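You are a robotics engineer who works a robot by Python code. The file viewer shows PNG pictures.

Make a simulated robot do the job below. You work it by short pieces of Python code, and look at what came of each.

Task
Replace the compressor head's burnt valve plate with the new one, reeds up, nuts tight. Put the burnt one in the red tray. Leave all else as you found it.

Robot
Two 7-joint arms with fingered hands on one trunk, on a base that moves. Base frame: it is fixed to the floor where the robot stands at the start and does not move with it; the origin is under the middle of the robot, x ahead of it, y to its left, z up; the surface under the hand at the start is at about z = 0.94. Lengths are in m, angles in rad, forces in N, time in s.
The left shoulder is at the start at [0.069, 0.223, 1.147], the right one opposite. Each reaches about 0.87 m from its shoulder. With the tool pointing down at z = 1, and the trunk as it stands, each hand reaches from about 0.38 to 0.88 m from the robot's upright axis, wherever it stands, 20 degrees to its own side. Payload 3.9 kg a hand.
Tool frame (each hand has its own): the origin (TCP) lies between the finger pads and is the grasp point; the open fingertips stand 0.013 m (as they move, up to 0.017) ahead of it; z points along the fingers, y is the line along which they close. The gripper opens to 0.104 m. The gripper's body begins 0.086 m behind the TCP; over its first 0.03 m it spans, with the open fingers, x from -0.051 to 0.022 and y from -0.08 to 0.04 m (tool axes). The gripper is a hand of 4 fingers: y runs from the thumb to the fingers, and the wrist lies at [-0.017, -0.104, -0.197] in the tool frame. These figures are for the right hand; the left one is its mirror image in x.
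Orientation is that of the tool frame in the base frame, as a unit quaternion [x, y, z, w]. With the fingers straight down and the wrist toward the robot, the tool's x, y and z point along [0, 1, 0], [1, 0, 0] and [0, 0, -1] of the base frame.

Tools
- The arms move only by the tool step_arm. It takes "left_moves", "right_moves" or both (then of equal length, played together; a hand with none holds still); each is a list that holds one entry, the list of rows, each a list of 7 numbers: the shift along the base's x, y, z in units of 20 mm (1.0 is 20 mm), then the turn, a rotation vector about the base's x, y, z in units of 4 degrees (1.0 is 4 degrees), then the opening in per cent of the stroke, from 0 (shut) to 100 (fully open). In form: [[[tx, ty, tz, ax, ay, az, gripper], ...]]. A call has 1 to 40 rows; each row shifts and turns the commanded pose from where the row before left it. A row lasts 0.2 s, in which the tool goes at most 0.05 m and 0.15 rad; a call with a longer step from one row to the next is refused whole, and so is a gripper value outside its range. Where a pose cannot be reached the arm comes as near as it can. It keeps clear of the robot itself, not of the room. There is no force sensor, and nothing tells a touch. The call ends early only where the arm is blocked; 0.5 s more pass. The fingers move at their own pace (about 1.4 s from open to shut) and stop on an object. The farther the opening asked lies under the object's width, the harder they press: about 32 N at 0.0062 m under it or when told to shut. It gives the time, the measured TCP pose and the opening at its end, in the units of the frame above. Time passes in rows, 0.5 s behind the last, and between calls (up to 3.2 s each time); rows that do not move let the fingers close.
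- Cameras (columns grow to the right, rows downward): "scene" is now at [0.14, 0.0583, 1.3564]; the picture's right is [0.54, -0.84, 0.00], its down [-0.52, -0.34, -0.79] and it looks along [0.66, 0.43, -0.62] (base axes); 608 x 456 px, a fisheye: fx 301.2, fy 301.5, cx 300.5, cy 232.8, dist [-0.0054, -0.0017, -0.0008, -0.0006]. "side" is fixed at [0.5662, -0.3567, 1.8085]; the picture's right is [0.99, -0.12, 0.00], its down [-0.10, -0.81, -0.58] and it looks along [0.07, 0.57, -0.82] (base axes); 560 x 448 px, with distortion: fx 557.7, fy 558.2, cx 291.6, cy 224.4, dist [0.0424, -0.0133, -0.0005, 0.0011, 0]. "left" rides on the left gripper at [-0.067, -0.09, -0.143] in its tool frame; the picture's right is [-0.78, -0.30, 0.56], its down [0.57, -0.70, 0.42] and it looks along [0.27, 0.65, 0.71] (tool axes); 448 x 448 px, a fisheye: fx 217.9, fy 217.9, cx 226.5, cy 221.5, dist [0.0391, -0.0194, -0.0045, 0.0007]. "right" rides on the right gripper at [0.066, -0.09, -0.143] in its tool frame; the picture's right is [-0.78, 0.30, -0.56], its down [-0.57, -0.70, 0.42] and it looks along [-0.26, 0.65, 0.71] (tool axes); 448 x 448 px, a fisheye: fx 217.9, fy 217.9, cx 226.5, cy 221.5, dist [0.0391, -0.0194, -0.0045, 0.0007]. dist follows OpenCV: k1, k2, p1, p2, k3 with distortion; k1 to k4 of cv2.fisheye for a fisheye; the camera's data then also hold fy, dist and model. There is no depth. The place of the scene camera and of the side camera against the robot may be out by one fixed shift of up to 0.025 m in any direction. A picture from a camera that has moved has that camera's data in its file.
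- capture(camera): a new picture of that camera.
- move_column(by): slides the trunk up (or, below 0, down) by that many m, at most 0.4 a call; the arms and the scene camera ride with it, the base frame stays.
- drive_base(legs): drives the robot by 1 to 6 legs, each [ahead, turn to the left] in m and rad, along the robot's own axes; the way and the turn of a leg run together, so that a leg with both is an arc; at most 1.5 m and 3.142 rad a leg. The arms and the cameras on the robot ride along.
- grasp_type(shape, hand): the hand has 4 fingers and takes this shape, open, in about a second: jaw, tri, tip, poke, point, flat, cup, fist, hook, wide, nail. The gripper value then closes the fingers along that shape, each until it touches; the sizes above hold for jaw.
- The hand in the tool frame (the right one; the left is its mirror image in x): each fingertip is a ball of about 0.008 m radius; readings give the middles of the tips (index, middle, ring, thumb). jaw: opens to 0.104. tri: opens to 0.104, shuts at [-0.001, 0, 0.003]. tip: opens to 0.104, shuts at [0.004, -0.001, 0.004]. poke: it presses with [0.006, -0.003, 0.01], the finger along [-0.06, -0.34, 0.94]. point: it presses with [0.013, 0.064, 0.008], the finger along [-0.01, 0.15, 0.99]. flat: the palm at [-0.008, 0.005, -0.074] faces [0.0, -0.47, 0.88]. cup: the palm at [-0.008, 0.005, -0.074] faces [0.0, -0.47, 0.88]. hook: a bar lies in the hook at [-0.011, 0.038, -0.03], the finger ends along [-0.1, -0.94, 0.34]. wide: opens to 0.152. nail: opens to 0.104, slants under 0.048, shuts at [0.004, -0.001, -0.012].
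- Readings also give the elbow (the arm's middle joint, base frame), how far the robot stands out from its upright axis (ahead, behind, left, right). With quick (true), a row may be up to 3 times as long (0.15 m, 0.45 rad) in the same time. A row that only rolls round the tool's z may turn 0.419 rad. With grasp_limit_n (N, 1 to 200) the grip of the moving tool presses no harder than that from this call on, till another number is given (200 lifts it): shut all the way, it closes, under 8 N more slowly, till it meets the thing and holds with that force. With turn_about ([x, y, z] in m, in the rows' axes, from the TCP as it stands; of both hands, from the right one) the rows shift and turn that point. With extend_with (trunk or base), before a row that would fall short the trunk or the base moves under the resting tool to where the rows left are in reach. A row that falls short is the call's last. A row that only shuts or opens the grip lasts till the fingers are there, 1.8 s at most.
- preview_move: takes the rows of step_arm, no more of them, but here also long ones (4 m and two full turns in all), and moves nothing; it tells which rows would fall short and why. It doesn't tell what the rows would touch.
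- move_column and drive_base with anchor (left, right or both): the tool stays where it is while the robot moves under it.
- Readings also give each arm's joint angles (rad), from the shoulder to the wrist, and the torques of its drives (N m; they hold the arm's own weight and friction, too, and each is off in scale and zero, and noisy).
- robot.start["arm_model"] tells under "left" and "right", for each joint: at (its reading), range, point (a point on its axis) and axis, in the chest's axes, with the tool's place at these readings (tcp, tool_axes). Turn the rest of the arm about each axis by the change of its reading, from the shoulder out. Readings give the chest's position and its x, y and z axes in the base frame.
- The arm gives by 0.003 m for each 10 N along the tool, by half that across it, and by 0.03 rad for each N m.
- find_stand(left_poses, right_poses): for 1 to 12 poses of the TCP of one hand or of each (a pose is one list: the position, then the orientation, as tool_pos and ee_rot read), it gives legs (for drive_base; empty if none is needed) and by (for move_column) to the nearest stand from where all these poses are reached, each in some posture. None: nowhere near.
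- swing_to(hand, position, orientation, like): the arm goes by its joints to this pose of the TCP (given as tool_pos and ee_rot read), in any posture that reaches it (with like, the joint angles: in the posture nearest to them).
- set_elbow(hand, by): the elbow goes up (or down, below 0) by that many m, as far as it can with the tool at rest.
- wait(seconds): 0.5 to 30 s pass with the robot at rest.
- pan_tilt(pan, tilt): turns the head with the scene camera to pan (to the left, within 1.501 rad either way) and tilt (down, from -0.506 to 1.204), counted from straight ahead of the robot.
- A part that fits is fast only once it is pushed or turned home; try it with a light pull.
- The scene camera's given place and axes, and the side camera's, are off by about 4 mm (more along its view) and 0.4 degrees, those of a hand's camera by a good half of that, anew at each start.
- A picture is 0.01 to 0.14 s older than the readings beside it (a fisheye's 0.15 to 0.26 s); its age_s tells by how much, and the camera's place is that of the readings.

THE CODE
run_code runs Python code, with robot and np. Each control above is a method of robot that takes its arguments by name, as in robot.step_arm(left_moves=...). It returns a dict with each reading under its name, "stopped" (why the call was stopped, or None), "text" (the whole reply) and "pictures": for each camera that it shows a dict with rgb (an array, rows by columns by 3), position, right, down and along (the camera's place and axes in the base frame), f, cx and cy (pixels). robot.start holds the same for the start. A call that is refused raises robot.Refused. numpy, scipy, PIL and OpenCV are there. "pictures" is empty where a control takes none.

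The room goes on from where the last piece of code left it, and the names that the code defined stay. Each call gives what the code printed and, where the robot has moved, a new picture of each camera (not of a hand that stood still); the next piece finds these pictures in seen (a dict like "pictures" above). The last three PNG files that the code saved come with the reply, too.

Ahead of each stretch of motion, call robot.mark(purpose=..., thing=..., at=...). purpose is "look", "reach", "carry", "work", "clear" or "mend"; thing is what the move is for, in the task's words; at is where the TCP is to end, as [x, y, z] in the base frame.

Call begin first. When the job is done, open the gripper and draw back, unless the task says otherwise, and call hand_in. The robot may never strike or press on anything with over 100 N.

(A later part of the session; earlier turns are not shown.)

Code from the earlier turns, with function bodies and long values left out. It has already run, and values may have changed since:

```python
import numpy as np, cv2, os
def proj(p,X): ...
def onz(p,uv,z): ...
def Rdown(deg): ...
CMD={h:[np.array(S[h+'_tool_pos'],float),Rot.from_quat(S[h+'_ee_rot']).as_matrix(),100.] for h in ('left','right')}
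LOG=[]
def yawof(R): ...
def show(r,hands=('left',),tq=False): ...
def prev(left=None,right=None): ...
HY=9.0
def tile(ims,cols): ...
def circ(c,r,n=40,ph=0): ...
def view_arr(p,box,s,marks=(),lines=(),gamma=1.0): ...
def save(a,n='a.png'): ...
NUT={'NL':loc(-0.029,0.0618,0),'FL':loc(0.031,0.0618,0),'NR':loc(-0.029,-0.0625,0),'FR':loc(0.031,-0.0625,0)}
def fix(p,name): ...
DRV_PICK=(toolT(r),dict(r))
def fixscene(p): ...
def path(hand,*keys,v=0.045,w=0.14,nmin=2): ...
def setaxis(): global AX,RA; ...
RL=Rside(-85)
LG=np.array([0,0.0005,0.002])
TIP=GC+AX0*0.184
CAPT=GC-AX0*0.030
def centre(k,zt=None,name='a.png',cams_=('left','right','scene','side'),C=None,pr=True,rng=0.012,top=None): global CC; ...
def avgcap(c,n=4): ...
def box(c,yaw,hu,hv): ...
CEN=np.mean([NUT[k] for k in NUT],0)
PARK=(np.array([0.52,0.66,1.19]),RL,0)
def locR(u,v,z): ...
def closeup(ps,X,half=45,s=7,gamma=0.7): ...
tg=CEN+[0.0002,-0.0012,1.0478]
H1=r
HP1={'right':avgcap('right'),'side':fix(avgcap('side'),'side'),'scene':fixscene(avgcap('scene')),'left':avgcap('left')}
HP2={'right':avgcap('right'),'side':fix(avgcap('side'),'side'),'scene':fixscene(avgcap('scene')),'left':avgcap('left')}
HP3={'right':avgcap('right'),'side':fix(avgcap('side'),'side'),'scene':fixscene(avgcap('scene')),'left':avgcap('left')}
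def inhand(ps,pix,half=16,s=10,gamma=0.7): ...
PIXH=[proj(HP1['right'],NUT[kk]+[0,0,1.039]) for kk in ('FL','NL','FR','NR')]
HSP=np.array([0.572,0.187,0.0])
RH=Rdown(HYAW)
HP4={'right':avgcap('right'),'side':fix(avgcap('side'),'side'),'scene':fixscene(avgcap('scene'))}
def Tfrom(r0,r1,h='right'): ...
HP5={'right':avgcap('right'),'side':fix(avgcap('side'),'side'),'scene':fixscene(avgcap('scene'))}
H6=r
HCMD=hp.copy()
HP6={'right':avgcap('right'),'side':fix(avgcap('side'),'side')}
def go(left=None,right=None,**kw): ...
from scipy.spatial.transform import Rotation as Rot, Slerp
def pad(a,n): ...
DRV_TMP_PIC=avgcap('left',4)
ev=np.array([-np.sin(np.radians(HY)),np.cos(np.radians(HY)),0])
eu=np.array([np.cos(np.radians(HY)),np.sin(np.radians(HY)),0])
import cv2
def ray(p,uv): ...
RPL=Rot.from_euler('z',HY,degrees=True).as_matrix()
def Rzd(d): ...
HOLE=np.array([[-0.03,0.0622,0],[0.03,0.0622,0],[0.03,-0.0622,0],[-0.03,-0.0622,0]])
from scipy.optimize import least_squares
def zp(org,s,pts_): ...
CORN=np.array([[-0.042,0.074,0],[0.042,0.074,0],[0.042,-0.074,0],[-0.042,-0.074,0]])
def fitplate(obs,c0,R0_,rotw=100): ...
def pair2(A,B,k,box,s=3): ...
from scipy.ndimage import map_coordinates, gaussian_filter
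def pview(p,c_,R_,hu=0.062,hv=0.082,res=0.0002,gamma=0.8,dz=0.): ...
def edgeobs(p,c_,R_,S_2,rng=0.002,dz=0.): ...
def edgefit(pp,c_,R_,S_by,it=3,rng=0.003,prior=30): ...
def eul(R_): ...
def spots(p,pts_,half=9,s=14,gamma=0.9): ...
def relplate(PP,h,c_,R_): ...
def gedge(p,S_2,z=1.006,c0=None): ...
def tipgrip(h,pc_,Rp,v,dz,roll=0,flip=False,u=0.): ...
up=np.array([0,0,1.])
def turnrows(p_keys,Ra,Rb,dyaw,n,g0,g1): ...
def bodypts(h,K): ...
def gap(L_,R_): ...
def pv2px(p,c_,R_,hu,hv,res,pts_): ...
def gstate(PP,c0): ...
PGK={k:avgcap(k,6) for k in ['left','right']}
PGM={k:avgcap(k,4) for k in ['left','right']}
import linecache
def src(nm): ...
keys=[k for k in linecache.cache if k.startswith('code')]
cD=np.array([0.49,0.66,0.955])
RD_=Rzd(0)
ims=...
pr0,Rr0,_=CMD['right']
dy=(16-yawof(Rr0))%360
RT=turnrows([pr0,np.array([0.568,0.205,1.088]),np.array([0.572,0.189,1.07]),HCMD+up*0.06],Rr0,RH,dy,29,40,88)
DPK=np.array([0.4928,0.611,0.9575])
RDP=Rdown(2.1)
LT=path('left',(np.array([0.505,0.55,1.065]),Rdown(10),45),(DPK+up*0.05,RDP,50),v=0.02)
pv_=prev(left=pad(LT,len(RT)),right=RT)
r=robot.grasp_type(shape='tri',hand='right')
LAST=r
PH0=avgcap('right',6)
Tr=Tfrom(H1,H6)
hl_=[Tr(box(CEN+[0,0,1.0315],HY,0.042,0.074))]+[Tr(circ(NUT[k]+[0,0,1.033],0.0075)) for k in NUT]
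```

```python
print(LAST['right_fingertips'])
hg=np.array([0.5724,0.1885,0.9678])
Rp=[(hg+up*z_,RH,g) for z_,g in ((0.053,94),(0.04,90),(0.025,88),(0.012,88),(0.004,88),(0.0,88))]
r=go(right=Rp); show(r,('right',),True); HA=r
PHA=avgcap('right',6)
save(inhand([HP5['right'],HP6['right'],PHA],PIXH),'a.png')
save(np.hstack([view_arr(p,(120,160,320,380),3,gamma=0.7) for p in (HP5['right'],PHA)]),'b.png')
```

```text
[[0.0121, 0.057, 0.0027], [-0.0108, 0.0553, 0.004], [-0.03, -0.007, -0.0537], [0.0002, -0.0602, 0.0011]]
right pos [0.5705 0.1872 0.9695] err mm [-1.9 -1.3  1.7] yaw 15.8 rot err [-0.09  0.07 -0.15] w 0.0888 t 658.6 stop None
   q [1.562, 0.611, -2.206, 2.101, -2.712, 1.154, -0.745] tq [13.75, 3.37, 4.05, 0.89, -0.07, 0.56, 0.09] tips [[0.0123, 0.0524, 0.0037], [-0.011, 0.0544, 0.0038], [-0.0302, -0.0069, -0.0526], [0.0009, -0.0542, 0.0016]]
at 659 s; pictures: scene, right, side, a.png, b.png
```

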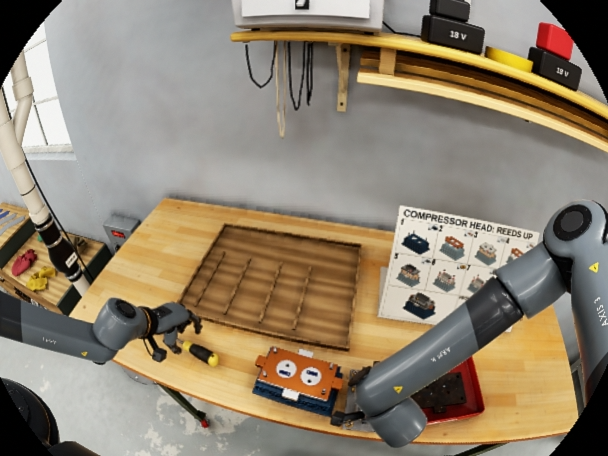

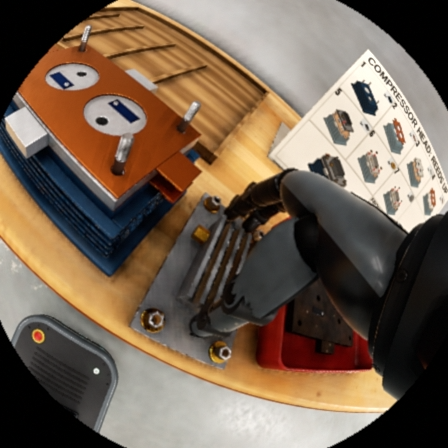

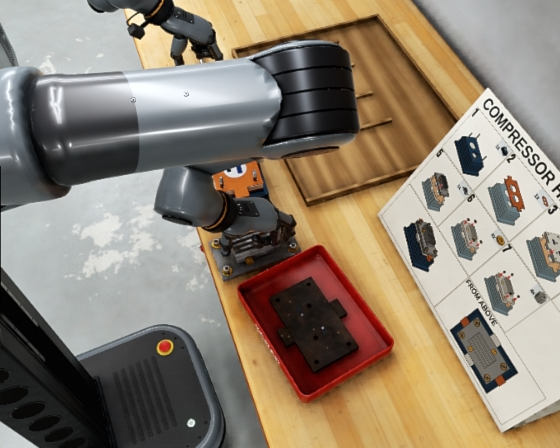

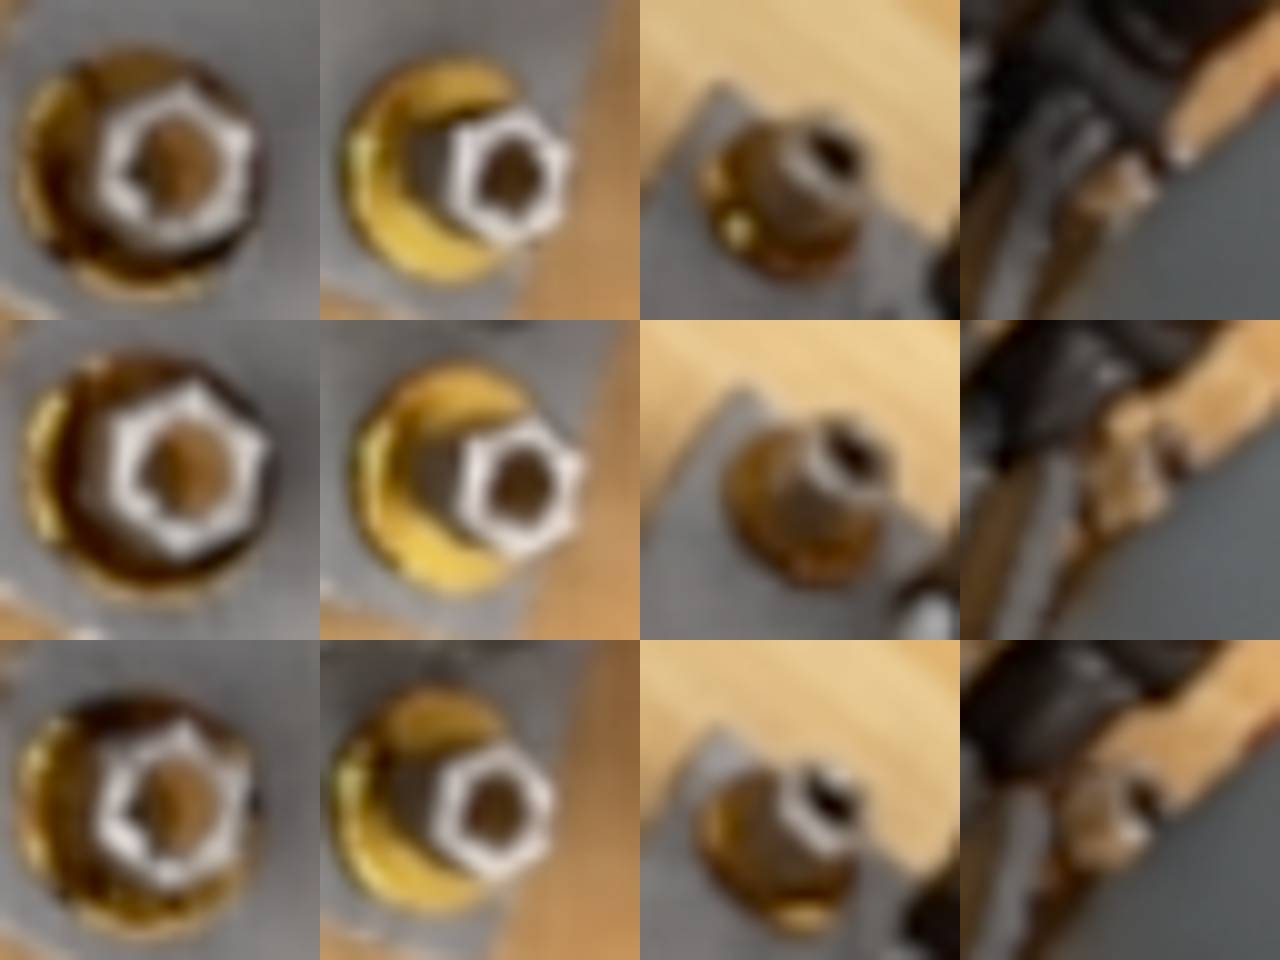

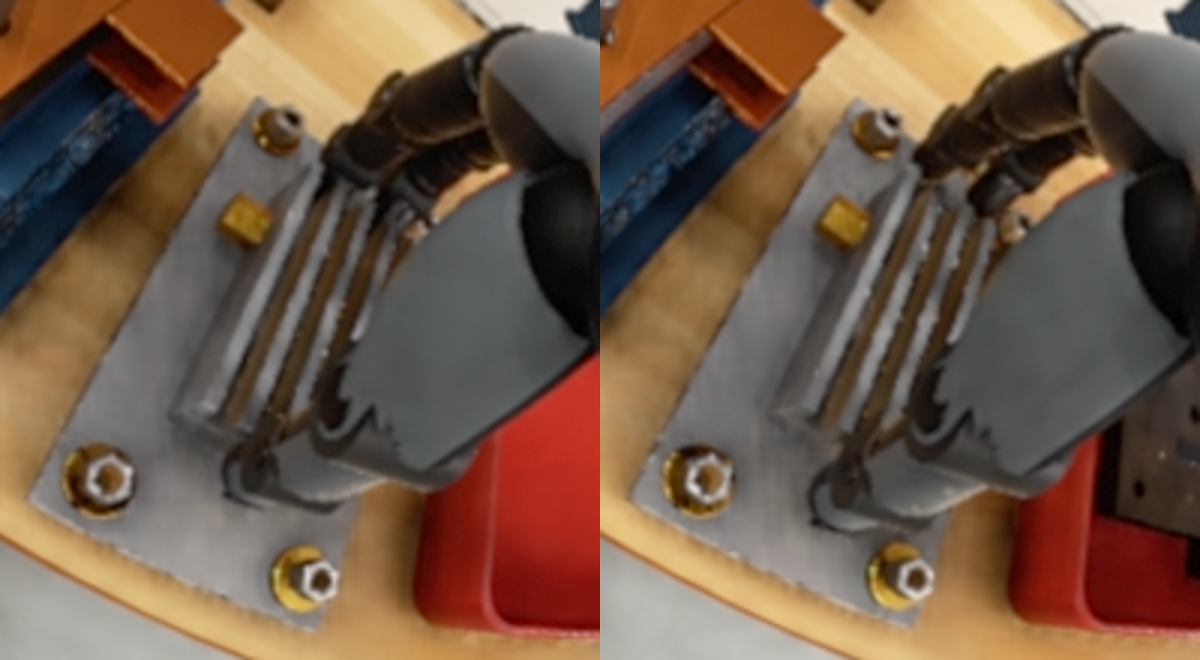

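```python
hg2=hg+np.array([0.001,0.0004,-0.0018])
r=go(right=[(hg2,RH,84),(hg2,RH,80),(hg2,RH,0),(hg2,RH,0)],grasp_limit_n=25); show(r,('right',),True); HB=r
PHB=avgcap('right',6)
save(inhand([HP5['right'],PHA,PHB],PIXH),'a.png')
print(H1['right_fingertips'])
```

```text
right pos [0.5712 0.1874 0.9668] err mm [-2.2 -1.5  0.8] yaw 15.9 rot err [ 0.    0.   -0.06] w 0.0761 t 660.1 stop None
   q [1.559, 0.607, -2.208, 2.096, -2.714, 1.152, -0.745] tq [13.97, 2.95, 4.27, 0.18, -0.05, 0.7, 0.12] tips [[0.0106, 0.0454, 0.0048], [-0.0112, 0.0444, 0.0039], [-0.03, -0.0072, -0.0575], [0.0001, -0.0456, 0.0028]]
[[0.0114, 0.0415, 0.0039], [-0.0109, 0.0417, 0.0039], [-0.0304, -0.0069, -0.0592], [0.0, -0.0484, 0.005]]
at 660 s; pictures: scene, right, side, a.png
```

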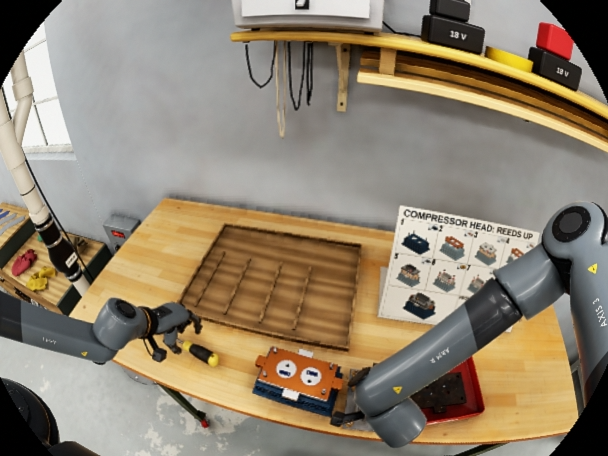

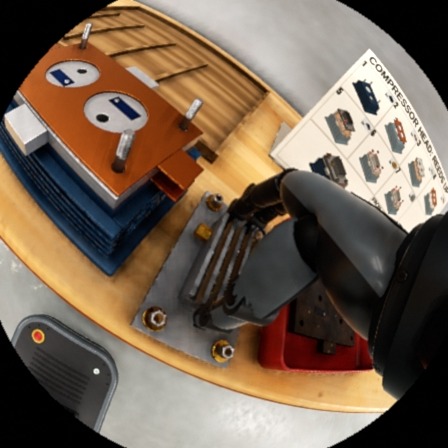

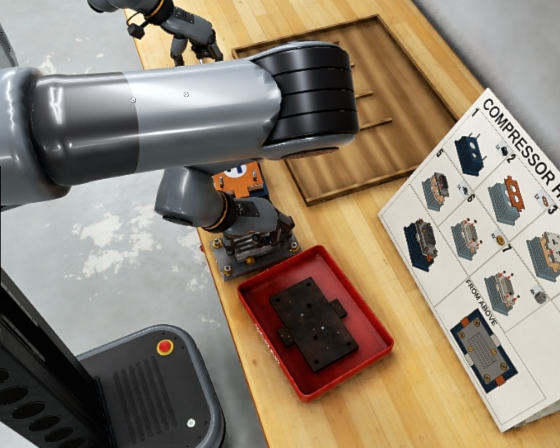

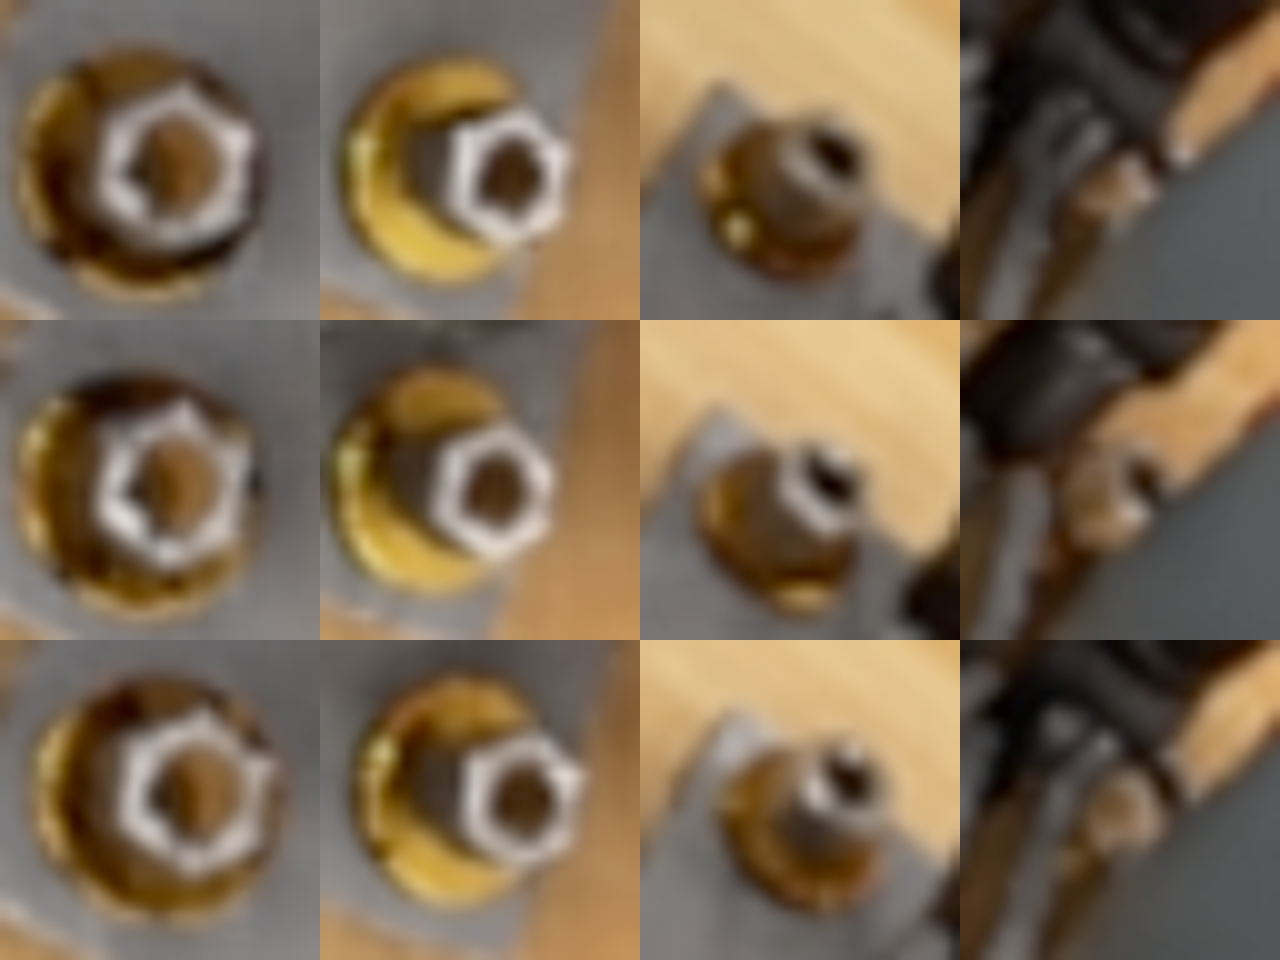

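```python
robot.mark(purpose='carry',thing='compressor head',at=tg.tolist())
r=go(right=[(hg2+up*z_,RH,0) for z_ in (0.001,0.003,0.006,0.011,0.017,0.024,0.030,0.034,0.035)]); show(r,('right',),True); HC_=r
PHC=avgcap('right',6)
save(inhand([HP4['right'],PHB,PHC],PIXH),'a.png')
```

```text
right pos [0.5734 0.1868 1.0015] err mm [ 0.  -2.1  0.5] yaw 15.8 rot err [-0.09  0.07 -0.15] w 0.0752 t 662.1 stop None
   q [1.651, 0.67, -2.194, 2.185, -2.651, 1.15, -0.77] tq [15.56, 3.9, 5.42, 0.86, -0.11, 0.75, 0.08] tips [[0.0107, 0.0438, 0.0044], [-0.0112, 0.0444, 0.0039], [-0.031, -0.0043, -0.0644], [-0.0006, -0.0463, 0.0028]]
at 662 s; pictures: scene, right, side, a.png
```

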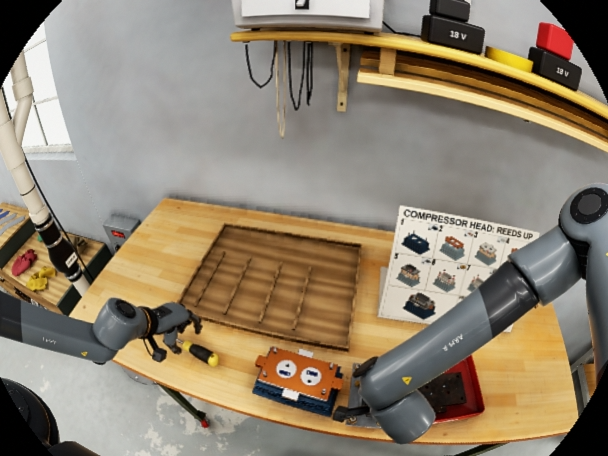

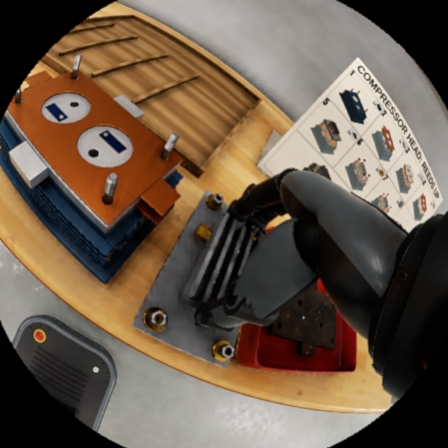

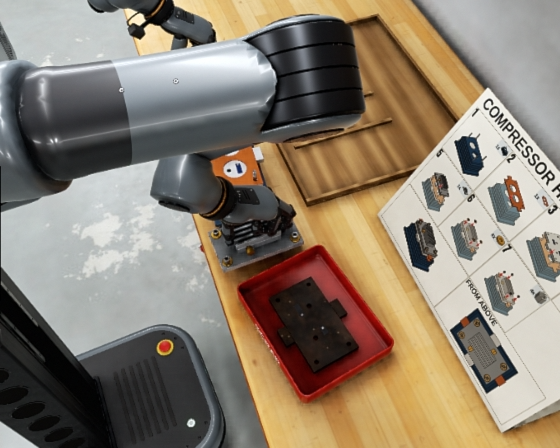

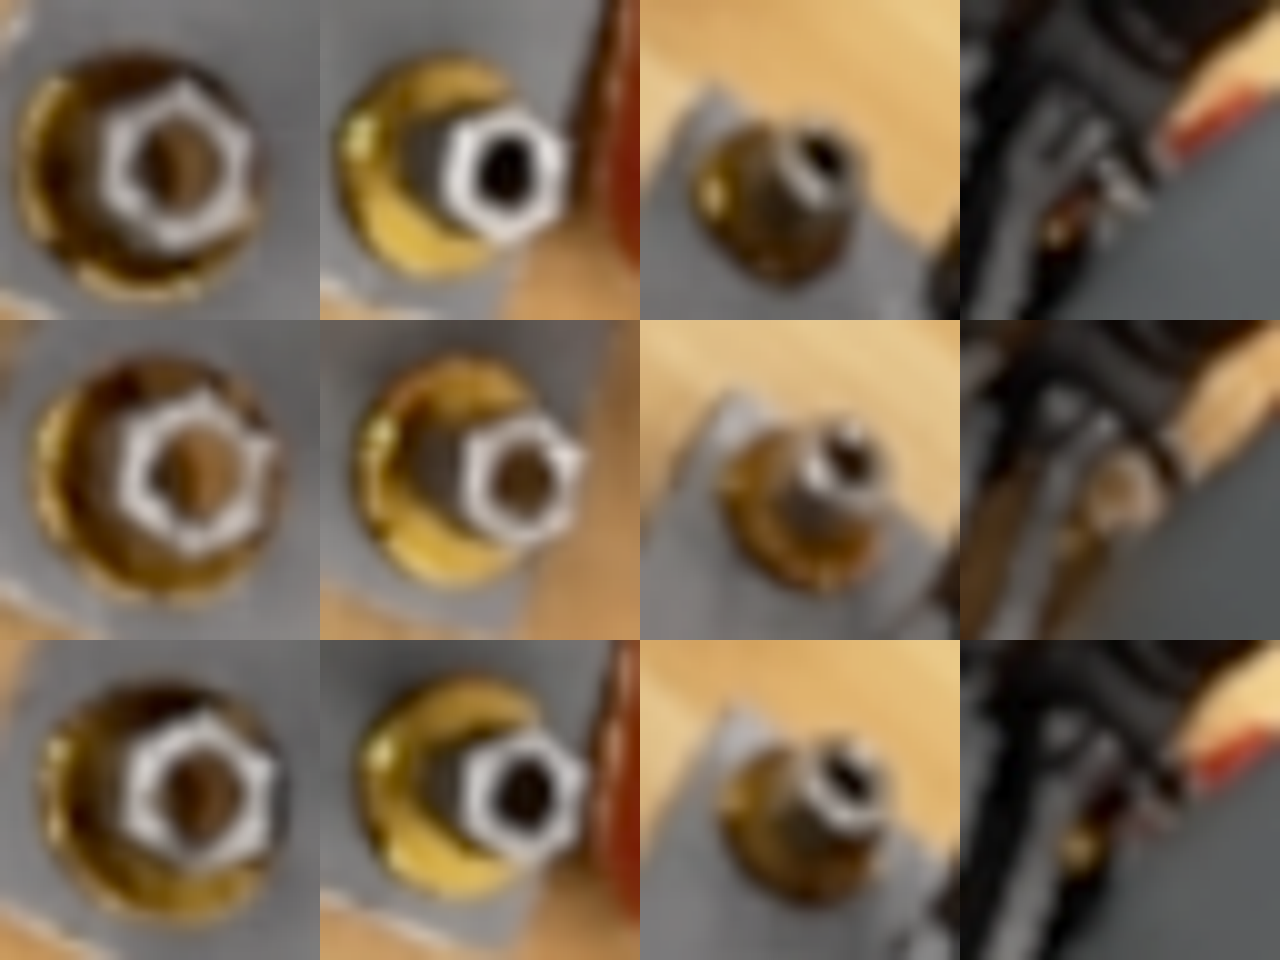

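```python
R81=Rdown(-81)
pHI=np.r_[CEN[:2],1.083]-0.010*eu-0.019*ev
Rp=path('right',(HSP+[0,0,1.055],Rdown(15),0),(np.array([0.566,0.21,1.092]),Rdown(0),0),(np.array([0.545,0.295,1.095]),Rdown(-64),0),(pHI,R81,0),v=0.02,w=0.10)
print(len(Rp)); print(np.round([np.r_[p[0],yawof(p[1])] for p in Rp[::2]],3).tolist())
pv_=prev(right=Rp); print(pv_); assert pv_.startswith('every row')
r=go(right=Rp+[Rp[-1]]); show(r,('right',),True); HD=r
PHD={'right':avgcap('right',8),'side':fix(avgcap('side',6),'side'),'left':avgcap('left',6),'scene':fixscene(avgcap('scene',4))}
save(inhand([HP3['right'],PHC,PHD['right']],PIXH),'a.png')
save(view_arr(PHD['right'],(90,170,280,400),5,gamma=0.8,marks=[NUT[k]+[0,0,1.0445] for k in NUT]),'b.png')
save(closeup([HP3['side'],PHD['side']],CEN+[0,0,1.04],50,6),'c.png')
```

```text
23
[[0.573, 0.188, 1.019, 15.725], [0.572, 0.187, 1.055, 15.006], [0.569, 0.198, 1.083, 6.542], [0.565, 0.215, 1.092, -3.324], [0.561, 0.23, 1.093, -14.124], [0.558, 0.245, 1.094, -25.445], [0.554, 0.259, 1.095, -36.87], [0.551, 0.274, 1.095, -47.982], [0.547, 0.287, 1.095, -58.367], [0.543, 0.3, 1.094, -67.609], [0.54, 0.311, 1.088, -75.292], [0.537, 0.319, 1.083, -81.0]]
every row is in reach
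right fingertips at the last pose, as now bent (base frame): [[0.554, 0.277, 1.078], [0.533, 0.273, 1.079], [0.506, 0.318, 1.147], [0.528, 0.364, 1.08]]
right pos [0.5365 0.3185 1.0836] err mm [-0.3 -0.7  0.6] yaw -80.7 rot err [-0.23 -0.02  0.29] w 0.0749 t 667.0 stop None
   q [1.576, 0.218, -1.749, 1.381, -1.48, 1.747, 0.021] tq [17.28, 4.24, 8.13, -1.17, 0.87, 1.26, 0.15] tips [[0.0111, 0.0449, 0.0034], [-0.0112, 0.0444, 0.0039], [-0.0293, -0.0042, -0.0644], [0.0002, -0.0463, 0.0027]]
at 667 s; pictures: scene, right, side, a.png, b.png, c.png
```

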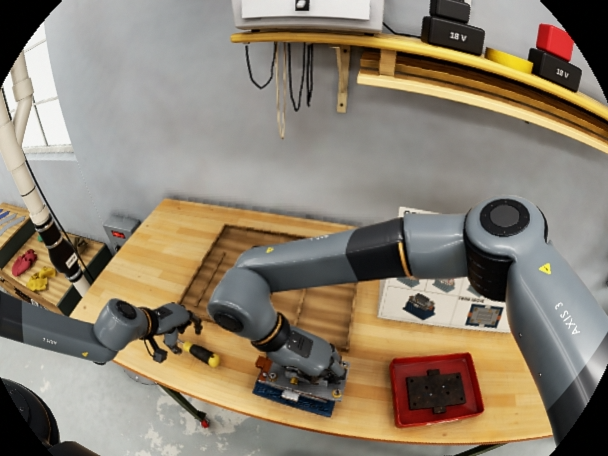

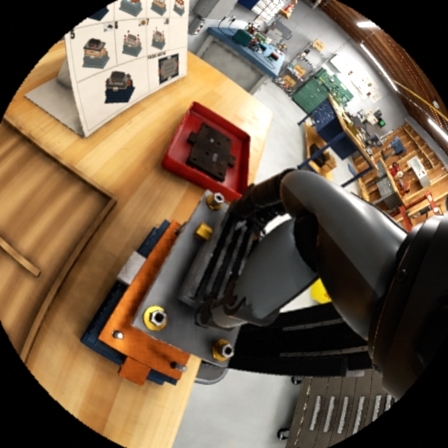

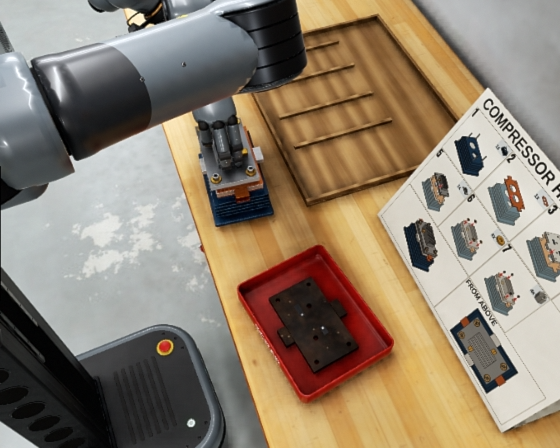

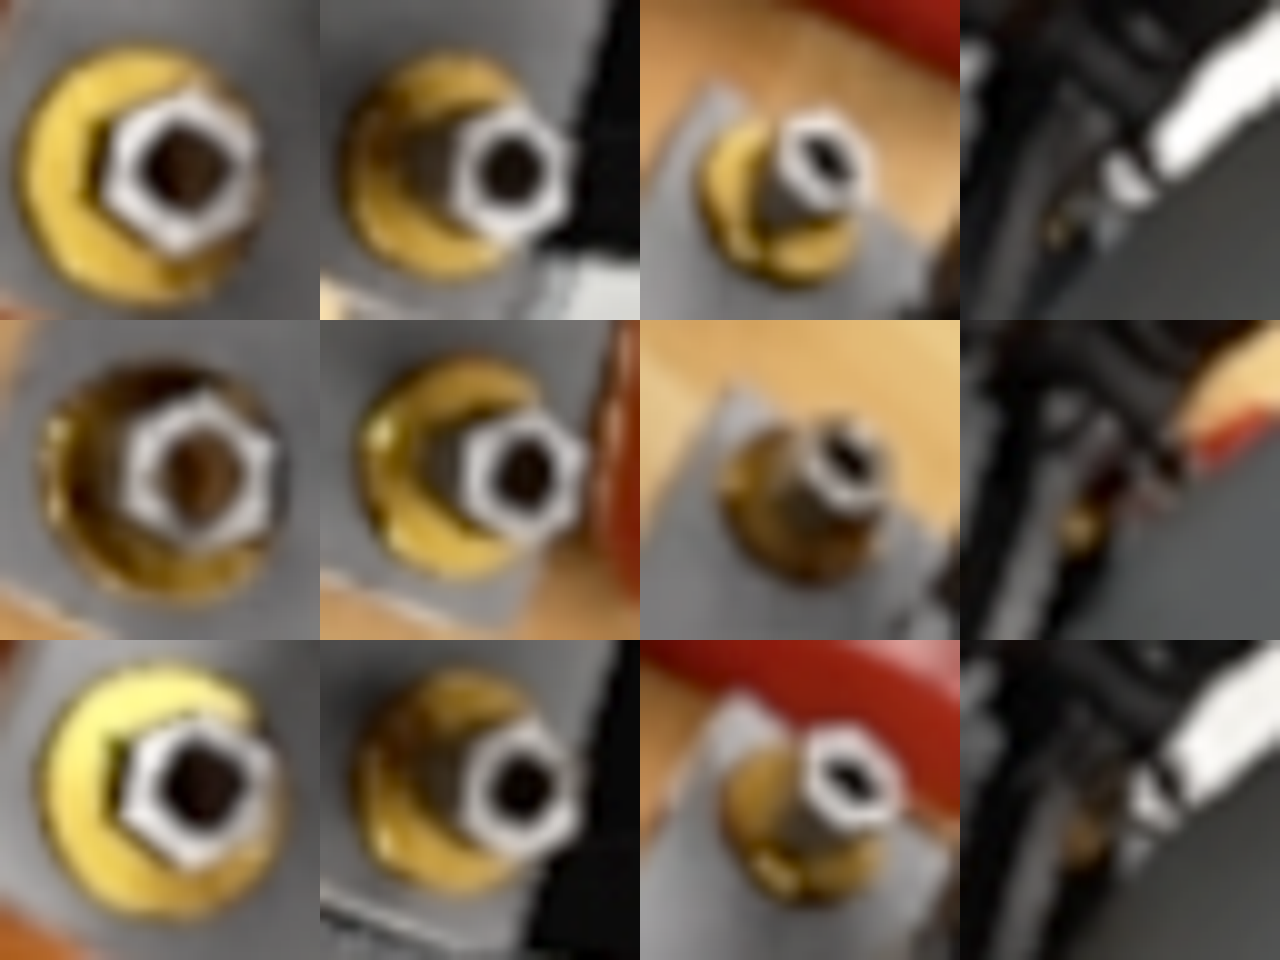

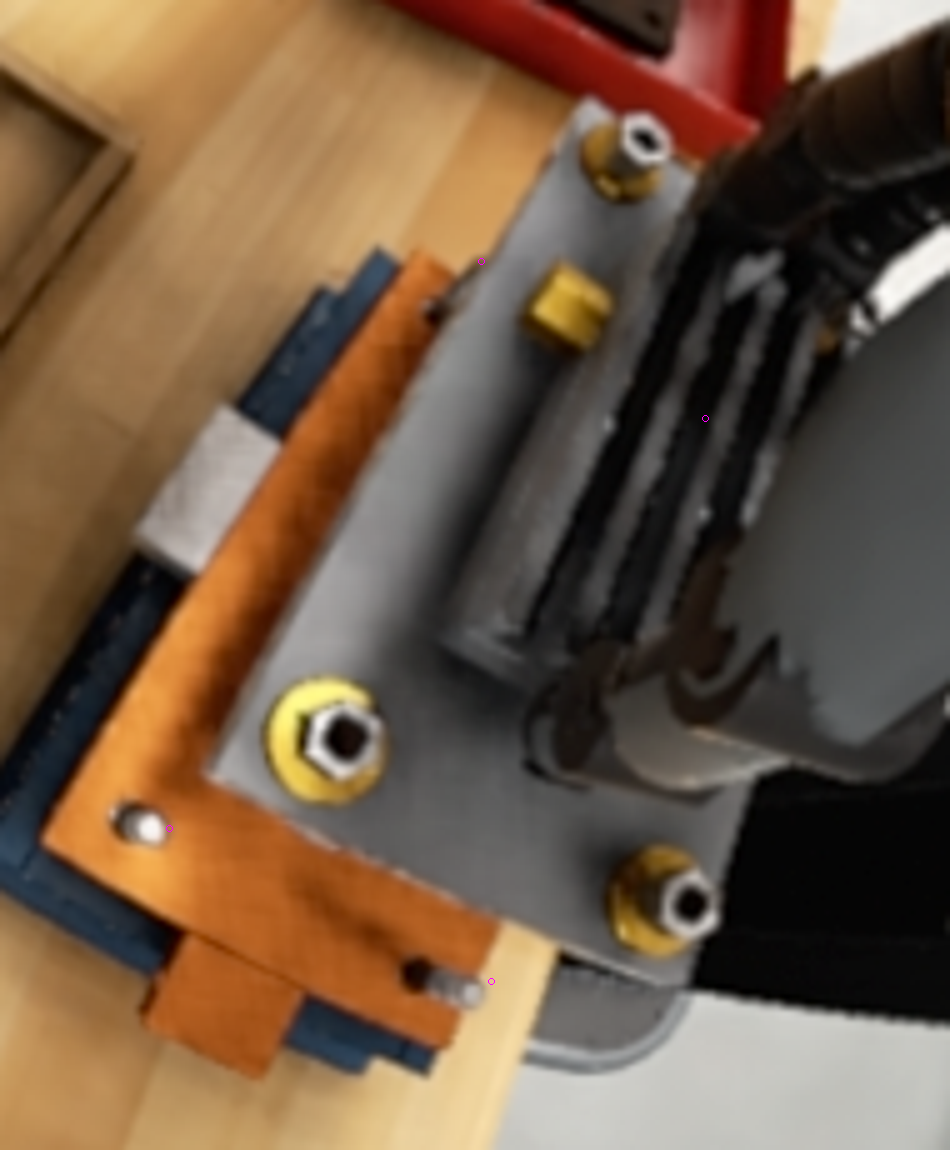

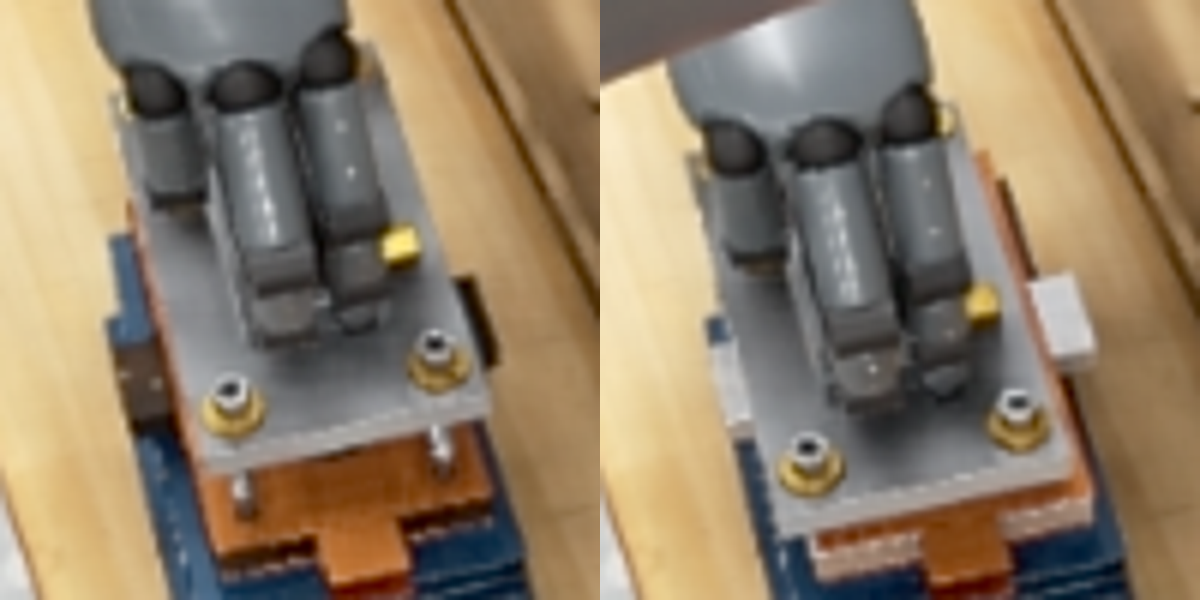

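```python
pD=zp((90,170),5,[(345,739),(690,902),(645,141),(327,740),(659,899),(622,158),(151,826),(469,991),(131,822),(419,973),(436,311),(42,845)])
ims=spots(PHD['right'],pD,half=15,s=9,gamma=0.9)
save(tile(ims,4),'a.png')
```

```text
at 667 s; pictures: a.png
```

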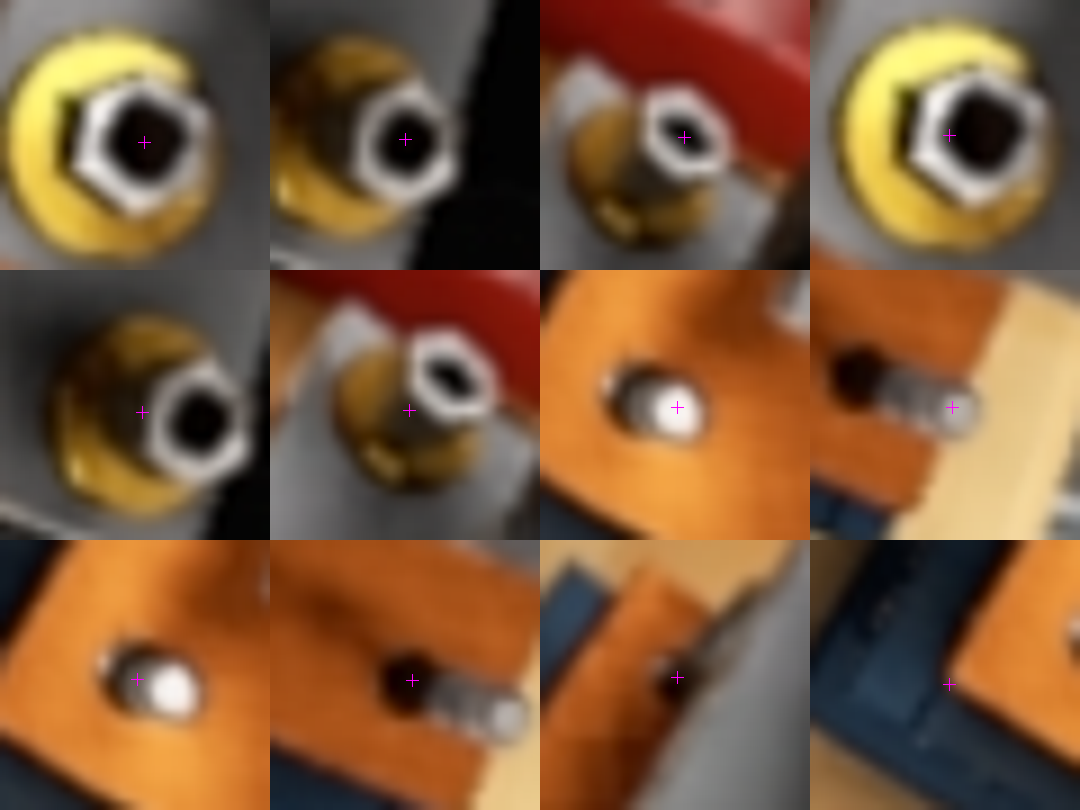

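```python
aD=pD+np.array([(1,-1),(1,1),(1,-2),(0,0),(0,3),(-2,3),(1,4),(3,3),(3,0),(-2,4),(0,2),(0,0)])/9
HFL,HNL,HFR,HNR=HOLE[1],HOLE[0],HOLE[2],HOLE[3]
MH=np.array([HFL+up*0.010,HNL+up*0.010,HFR+up*0.010,HFL+up*0.002,HNL+up*0.002,HFR+up*0.002])
cH0=np.r_[pHI[:2],1.0836-0.0142]
for rw in (100,300,1000):
    cH,RHd,e_=fitplate([(PHD['right'],MH,aD[:6])],cH0,RPL,rotw=rw); print('head',rw,np.round(cH,4),eul(RHd),e_)
MS=np.array([HFL+up*0.025,HNL+up*0.025,HFL,HNL,HFR,CORN[1]])
def fitlevel(obs,c0,yaw0):
    def rs(x_): return np.concatenate([(proj(p,c0+x_[:3]+M@Rzd(yaw0+x_[3]).T)-U_).ravel() for p,M,U_ in obs])
    s_=least_squares(rs,np.zeros(4),x_scale=[1e-3]*3+[1]); return c0+s_.x[:3],yaw0+s_.x[3],np.round(s_.fun,2)
cS,yS,e_=fitlevel([(PHD['right'],MS,aD[6:])],locR(0,0,1.0195),9); print('studs',np.round(cS,4),round(yS,2),e_)
cH,yH,e_=fitlevel([(PHD['right'],MH,aD[:6])],cH0,9); print('head level',np.round(cH,4),round(yH,2),e_)
print('centre offset',np.round((cH-cS)@RPL*1000,1),round(yH-yS,2))
for i,nm in enumerate(['FL','NL']):
    N_=onz(PHD['right'],aD[i],cH[2]+0.010); S_=onz(PHD['right'],aD[6+i],cS[2]+0.025); print(nm,np.round((N_-S_)@RPL*1000,1))
# the same fit in the reference pictures taken when the head came off
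for PP,nm in ((HP2,'HP2'),(HP3,'HP3')):
    pass
save(np.hstack([view_arr(p,(90,170,280,400),4,gamma=0.8) for p in (HP3['right'],)]),'a.png')
```

```text
head 100 [0.5371 0.3171 1.0689] [ 9.16 -0.39 -0.62] [-0.15 -0.14 -0.25  0.14 -0.38  0.04  0.18 -0.02  0.35  0.03  0.29 -0.01]
head 300 [0.5371 0.3171 1.0691] [ 9.06 -0.23 -0.2 ] [-0.32 -0.32 -0.06  0.18 -0.47  0.16  0.08 -0.13  0.56  0.12  0.24  0.15]
head 1000 [0.5372 0.3172 1.0692] [ 9.   -0.04 -0.03] [-0.39 -0.45  0.09  0.21 -0.57  0.23  0.01 -0.2   0.71  0.19  0.16  0.25]
studs [0.5445 0.3419 1.0198] 7.48 [-0.3   0.02  0.4   0.01 -0.13  0.24  0.33 -0.21 -0.11  0.46 -0.18 -0.45]
head level [0.5372 0.3172 1.0692] 9.0 [-0.4  -0.46  0.13  0.21 -0.59  0.24  0.01 -0.21  0.74  0.2   0.13  0.26]
centre offset [-11.1 -23.2  49.5] 1.52
FL [-13.  -22.1  34.5]
NL [-13.  -24.2  34.5]
at 667 s; pictures: a.png
```

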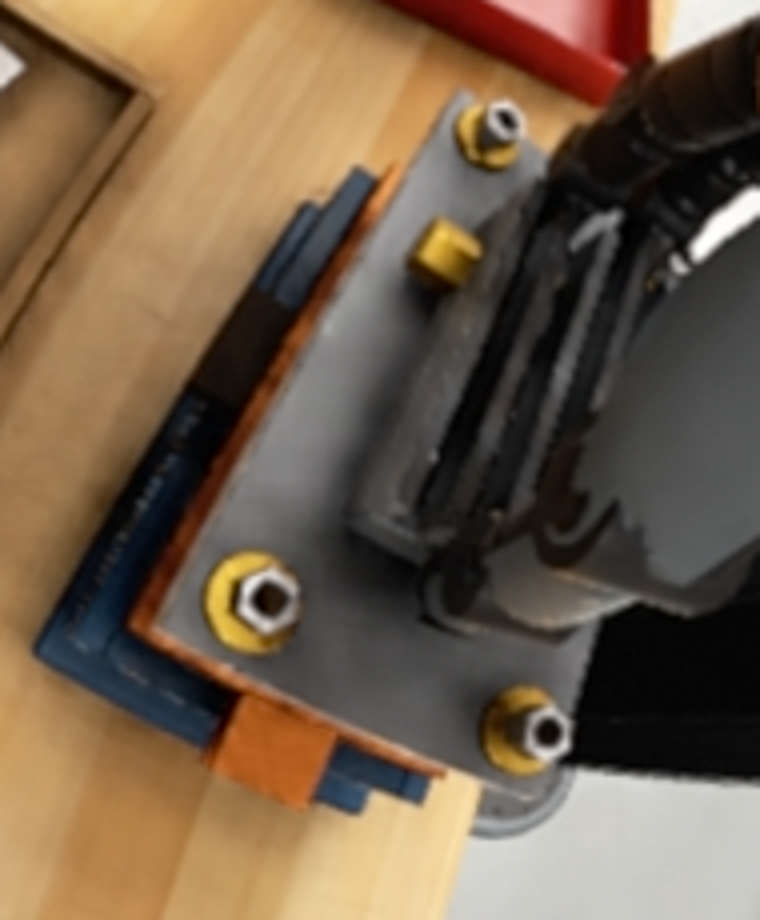

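```python
def gray(p): 
    g=p['rgb'].astype(np.float32).mean(2); return np.log(g+12)
def camadj(p,x_):
    q_=dict(p); M=Rot.from_rotvec(x_[3:]).as_matrix(); q_['position']=np.array(p['position'])+x_[:3]
    for k_ in ['right','down','along']: q_[k_]=M@np.array(p[k_])
    return q_
def ontable(X):  # front edge (0.326,0.857)->(0.560,-0.155)
    n_=np.array([1.012,0.234]); n_/=np.linalg.norm(n_); return (X[...,:2]-[0.326,0.857])@n_
def regcam(pref,pcur,dbg=None,half=7):
    H_,W_=pref['rgb'].shape[:2]; yy,xx=np.mgrid[:H_,:W_]; uv=np.stack([xx,yy],-1).astype(float)
    D=ray(pref,uv); o_=np.array(pref['position']); dz=np.minimum(D[...,2],-1e-3)
    Xt=o_+D*((0.941-o_[2])/dz)[...,None]; Xf=o_+D*np.minimum((0.0-o_[2])/dz,3.5)[...,None]
    s_=ontable(Xt); tab=(s_>0.008)&(s_<0.68)&(Xt[...,1]>-0.45)&(Xt[...,1]<0.85)&(D[...,2]<-0.2); flo=(s_<-0.03)|(D[...,2]>-0.12)
    X=np.where(tab[...,None],Xt,Xf)
    m=np.ones((H_,W_),np.uint8); cv2.fillPoly(m,[np.array([(75,335),(165,205),(205,180),(285,160),(340,172),(448,205),(448,448),(380,448),(370,400),(245,390),(170,390)])],0)
    m[np.hypot(xx-226,yy-222)>228]=0
    m[(yy<150)&(xx>20)&(xx<200)&(yy<150-0.5*np.maximum(xx-90,0))]=0   # instruction sheet
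    cv2.fillPoly(m,[np.array([(155,175),(185,95),(265,115),(262,205)])],0) # red tray
    cv2.fillPoly(m,[np.array([(0,105),(140,175),(40,400),(0,400)])],0) # parts tray (plate has gone)
    ok=(m>0)&(tab|flo)
    A=gray(pref); out=pcur
    x_=np.zeros(6)
    for it in range(3):
        q_=camadj(pcur,x_); px=proj(q_,X.reshape(-1,3)).reshape(H_,W_,2).astype(np.float32)
        B=cv2.remap(gray(pcur),px[...,0],px[...,1],cv2.INTER_CUBIC)
        def nrm(I): 
            J=I-cv2.GaussianBlur(I,(0,0),5); return np.clip(128+J/np.sqrt(cv2.GaussianBlur(J*J,(0,0),8)+1e-4)*45,0,255).astype(np.uint8)
        A8,B8=nrm(A),nrm(B)
        mk=cv2.erode(ok.astype(np.uint8),np.ones((13,13),np.uint8))
        F=np.vstack([cv2.goodFeaturesToTrack(A8,150,0.01,7,mask=mk*sel.astype(np.uint8))[:,0] for sel in (tab,flo)])
        G,st_,er=cv2.calcOpticalFlowPyrLK(A8,B8,F[:,None].astype(np.float32),None,winSize=(2*half+1,)*2,maxLevel=1); G=G[:,0]
        g_=(st_[:,0]>0)&(np.linalg.norm(G-F,axis=1)<6)&(er[:,0]<26)
        F,G=F[g_],G[g_]
        P3=X[F[:,1].astype(int),F[:,0].astype(int)]; U_=np.stack([map_coordinates(px[...,i],[G[:,1],G[:,0]],order=1) for i in (0,1)],1)
        s2=least_squares(lambda y:np.r_[(proj(camadj(pcur,y),P3)-U_).ravel(),y[:3]*100],x_,x_scale=[1e-3]*3+[5e-3]*3,loss='cauchy',f_scale=0.25); x_=s2.x
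    rs=np.linalg.norm(s2.fun[:-3].reshape(-1,2),axis=1); nt=tab[F[:,1].astype(int),F[:,0].astype(int)]
    if dbg is not None:
        im=np.clip(pref['rgb'],0,255).astype(np.uint8).copy(); im=cv2.resize(im,None,fx=2,fy=2)
        for f_,e_ in zip(F,rs): cv2.circle(im,(int(f_[0]*2),int(f_[1]*2)),3,(0,255,0) if e_<0.5 else (255,0,0),-1)
        dbg.append(im)
    return camadj(pcur,x_),x_,(int(nt.sum()),int((~nt).sum()),np.round(np.median(rs[nt]),2),np.round(np.median(rs[~nt]),2))
dbg=[]
qD,x_,info=regcam(HP3['right'],PHD['right'],dbg); print(np.round(x_[:3]*1000,2),np.round(np.degrees(x_[3:]),2),info)
q2,x2,info=regcam(HP3['right'],HP2['right']); print('HP2',np.round(x2[:3]*1000,2),np.round(np.degrees(x2[3:]),2),info)
q1,x1,info=regcam(HP3['right'],HP1['right']); print('HP1',np.round(x1[:3]*1000,2),np.round(np.degrees(x1[3:]),2),info)
save(dbg[0],'a.png')
cS,yS,e_=fitlevel([(qD,MS,aD[6:])],locR(0,0,1.0195),9); print('studs',np.round(cS,4),round(yS,2),e_)
cH,yH,e_=fitlevel([(qD,MH,aD[:6])],cH0,9); print('head level',np.round(cH,4),round(yH,2),e_)
p3=zp((90,170),4,[(269,599),(548,733),(505,121),(253,602),(524,730),(488,135)])
save(tile(spots(HP3['right'],p3,half=15,s=9,gamma=0.9),3),'b.png')
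```

```text
[-1.96 -1.37  3.36] [0.13 0.05 1.44] (59, 144, np.float64(0.75), np.float64(0.22))
HP2 [-0.7  -0.4   1.25] [ 0.07  0.08 -0.1 ] (83, 139, np.float64(0.49), np.float64(0.3))
HP1 [-0.21  1.1   1.23] [-0.15  0.05 -0.08] (77, 139, np.float64(0.54), np.float64(0.33))
studs [0.5443 0.3399 1.023 ] 8.94 [-0.31  0.09  0.34  0.02 -0.11  0.23  0.3  -0.26 -0.06  0.4  -0.15 -0.45]
head level [0.5376 0.3149 1.0723] 10.48 [-0.37 -0.39  0.05  0.18 -0.55  0.2   0.04 -0.16  0.68  0.15  0.18  0.21]
at 667 s; pictures: a.png, b.png
```

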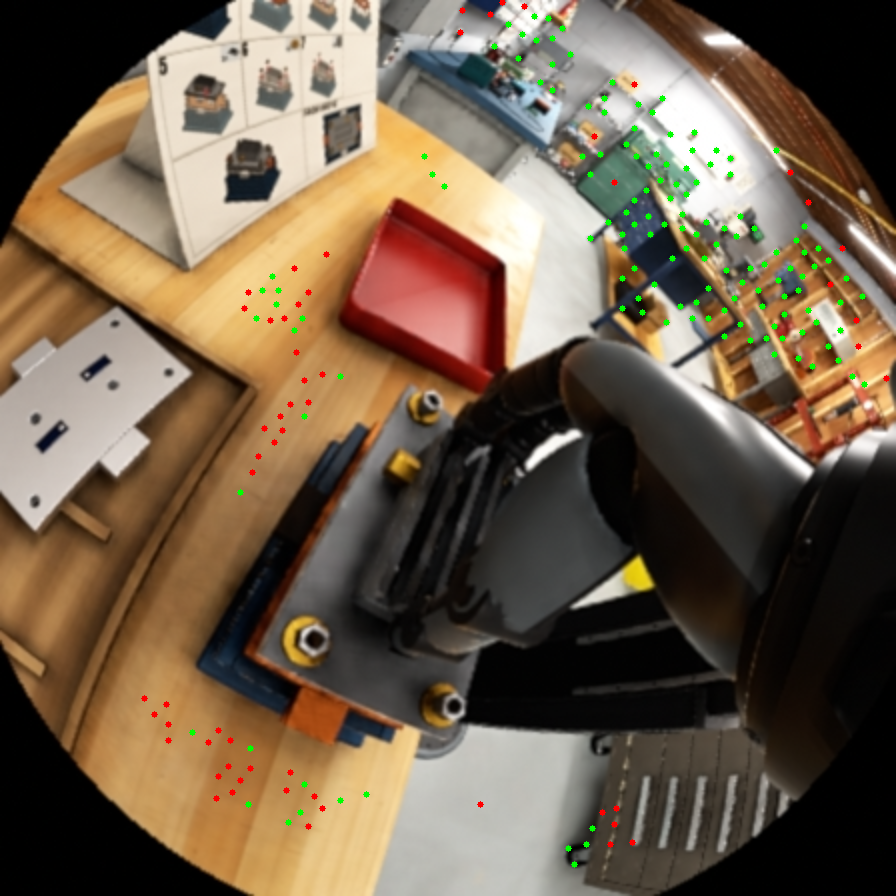

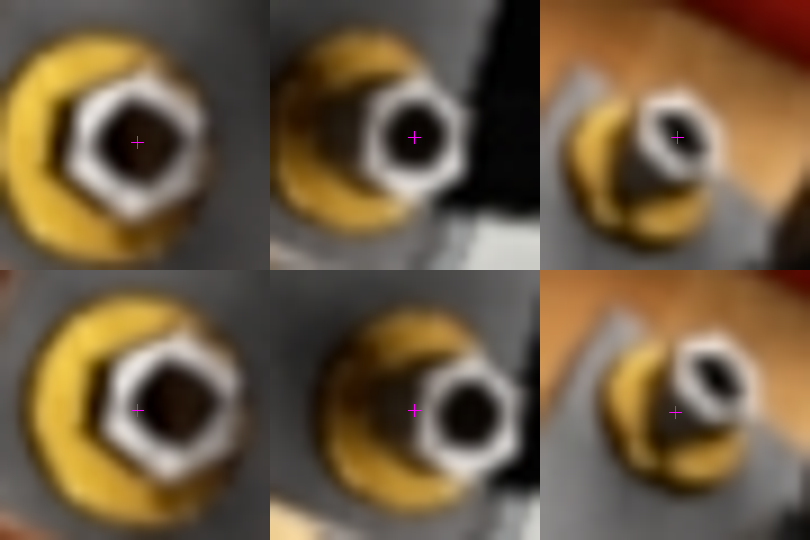

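```python
a3=p3+np.array([(1,0),(0,0),(0,-1),(0,0),(0,0),(0,2)])/9
c3_,y3,e_=fitlevel([(HP3['right'],MH,a3)],np.r_[CEN[:2],1.069],9); print('HP3 head',np.round(c3_,4),round(y3,2),e_)
# side camera: nut tops NR, FR
def sidepts(p,cen):
    return proj(p,cen+np.array([HNR+up*0.010,HFR+up*0.010,HNR+up*0.002,HFR+up*0.002])@RPL.T)
u3=sidepts(HP3['side'],c3_); uD=sidepts(PHD['side'],np.array([0.5372,0.3155,1.0692]))
save(tile(spots(HP3['side'],u3[:2],half=10,s=20)+spots(PHD['side'],uD[:2],half=10,s=20),2),'a.png')
```

```text
HP3 head [0.5435 0.34   1.0664] 9.22 [-0.59  0.43 -0.31 -0.43  0.16 -0.13  0.4   0.13  0.13 -0.14  0.29  0.01]
at 667 s; pictures: a.png
```

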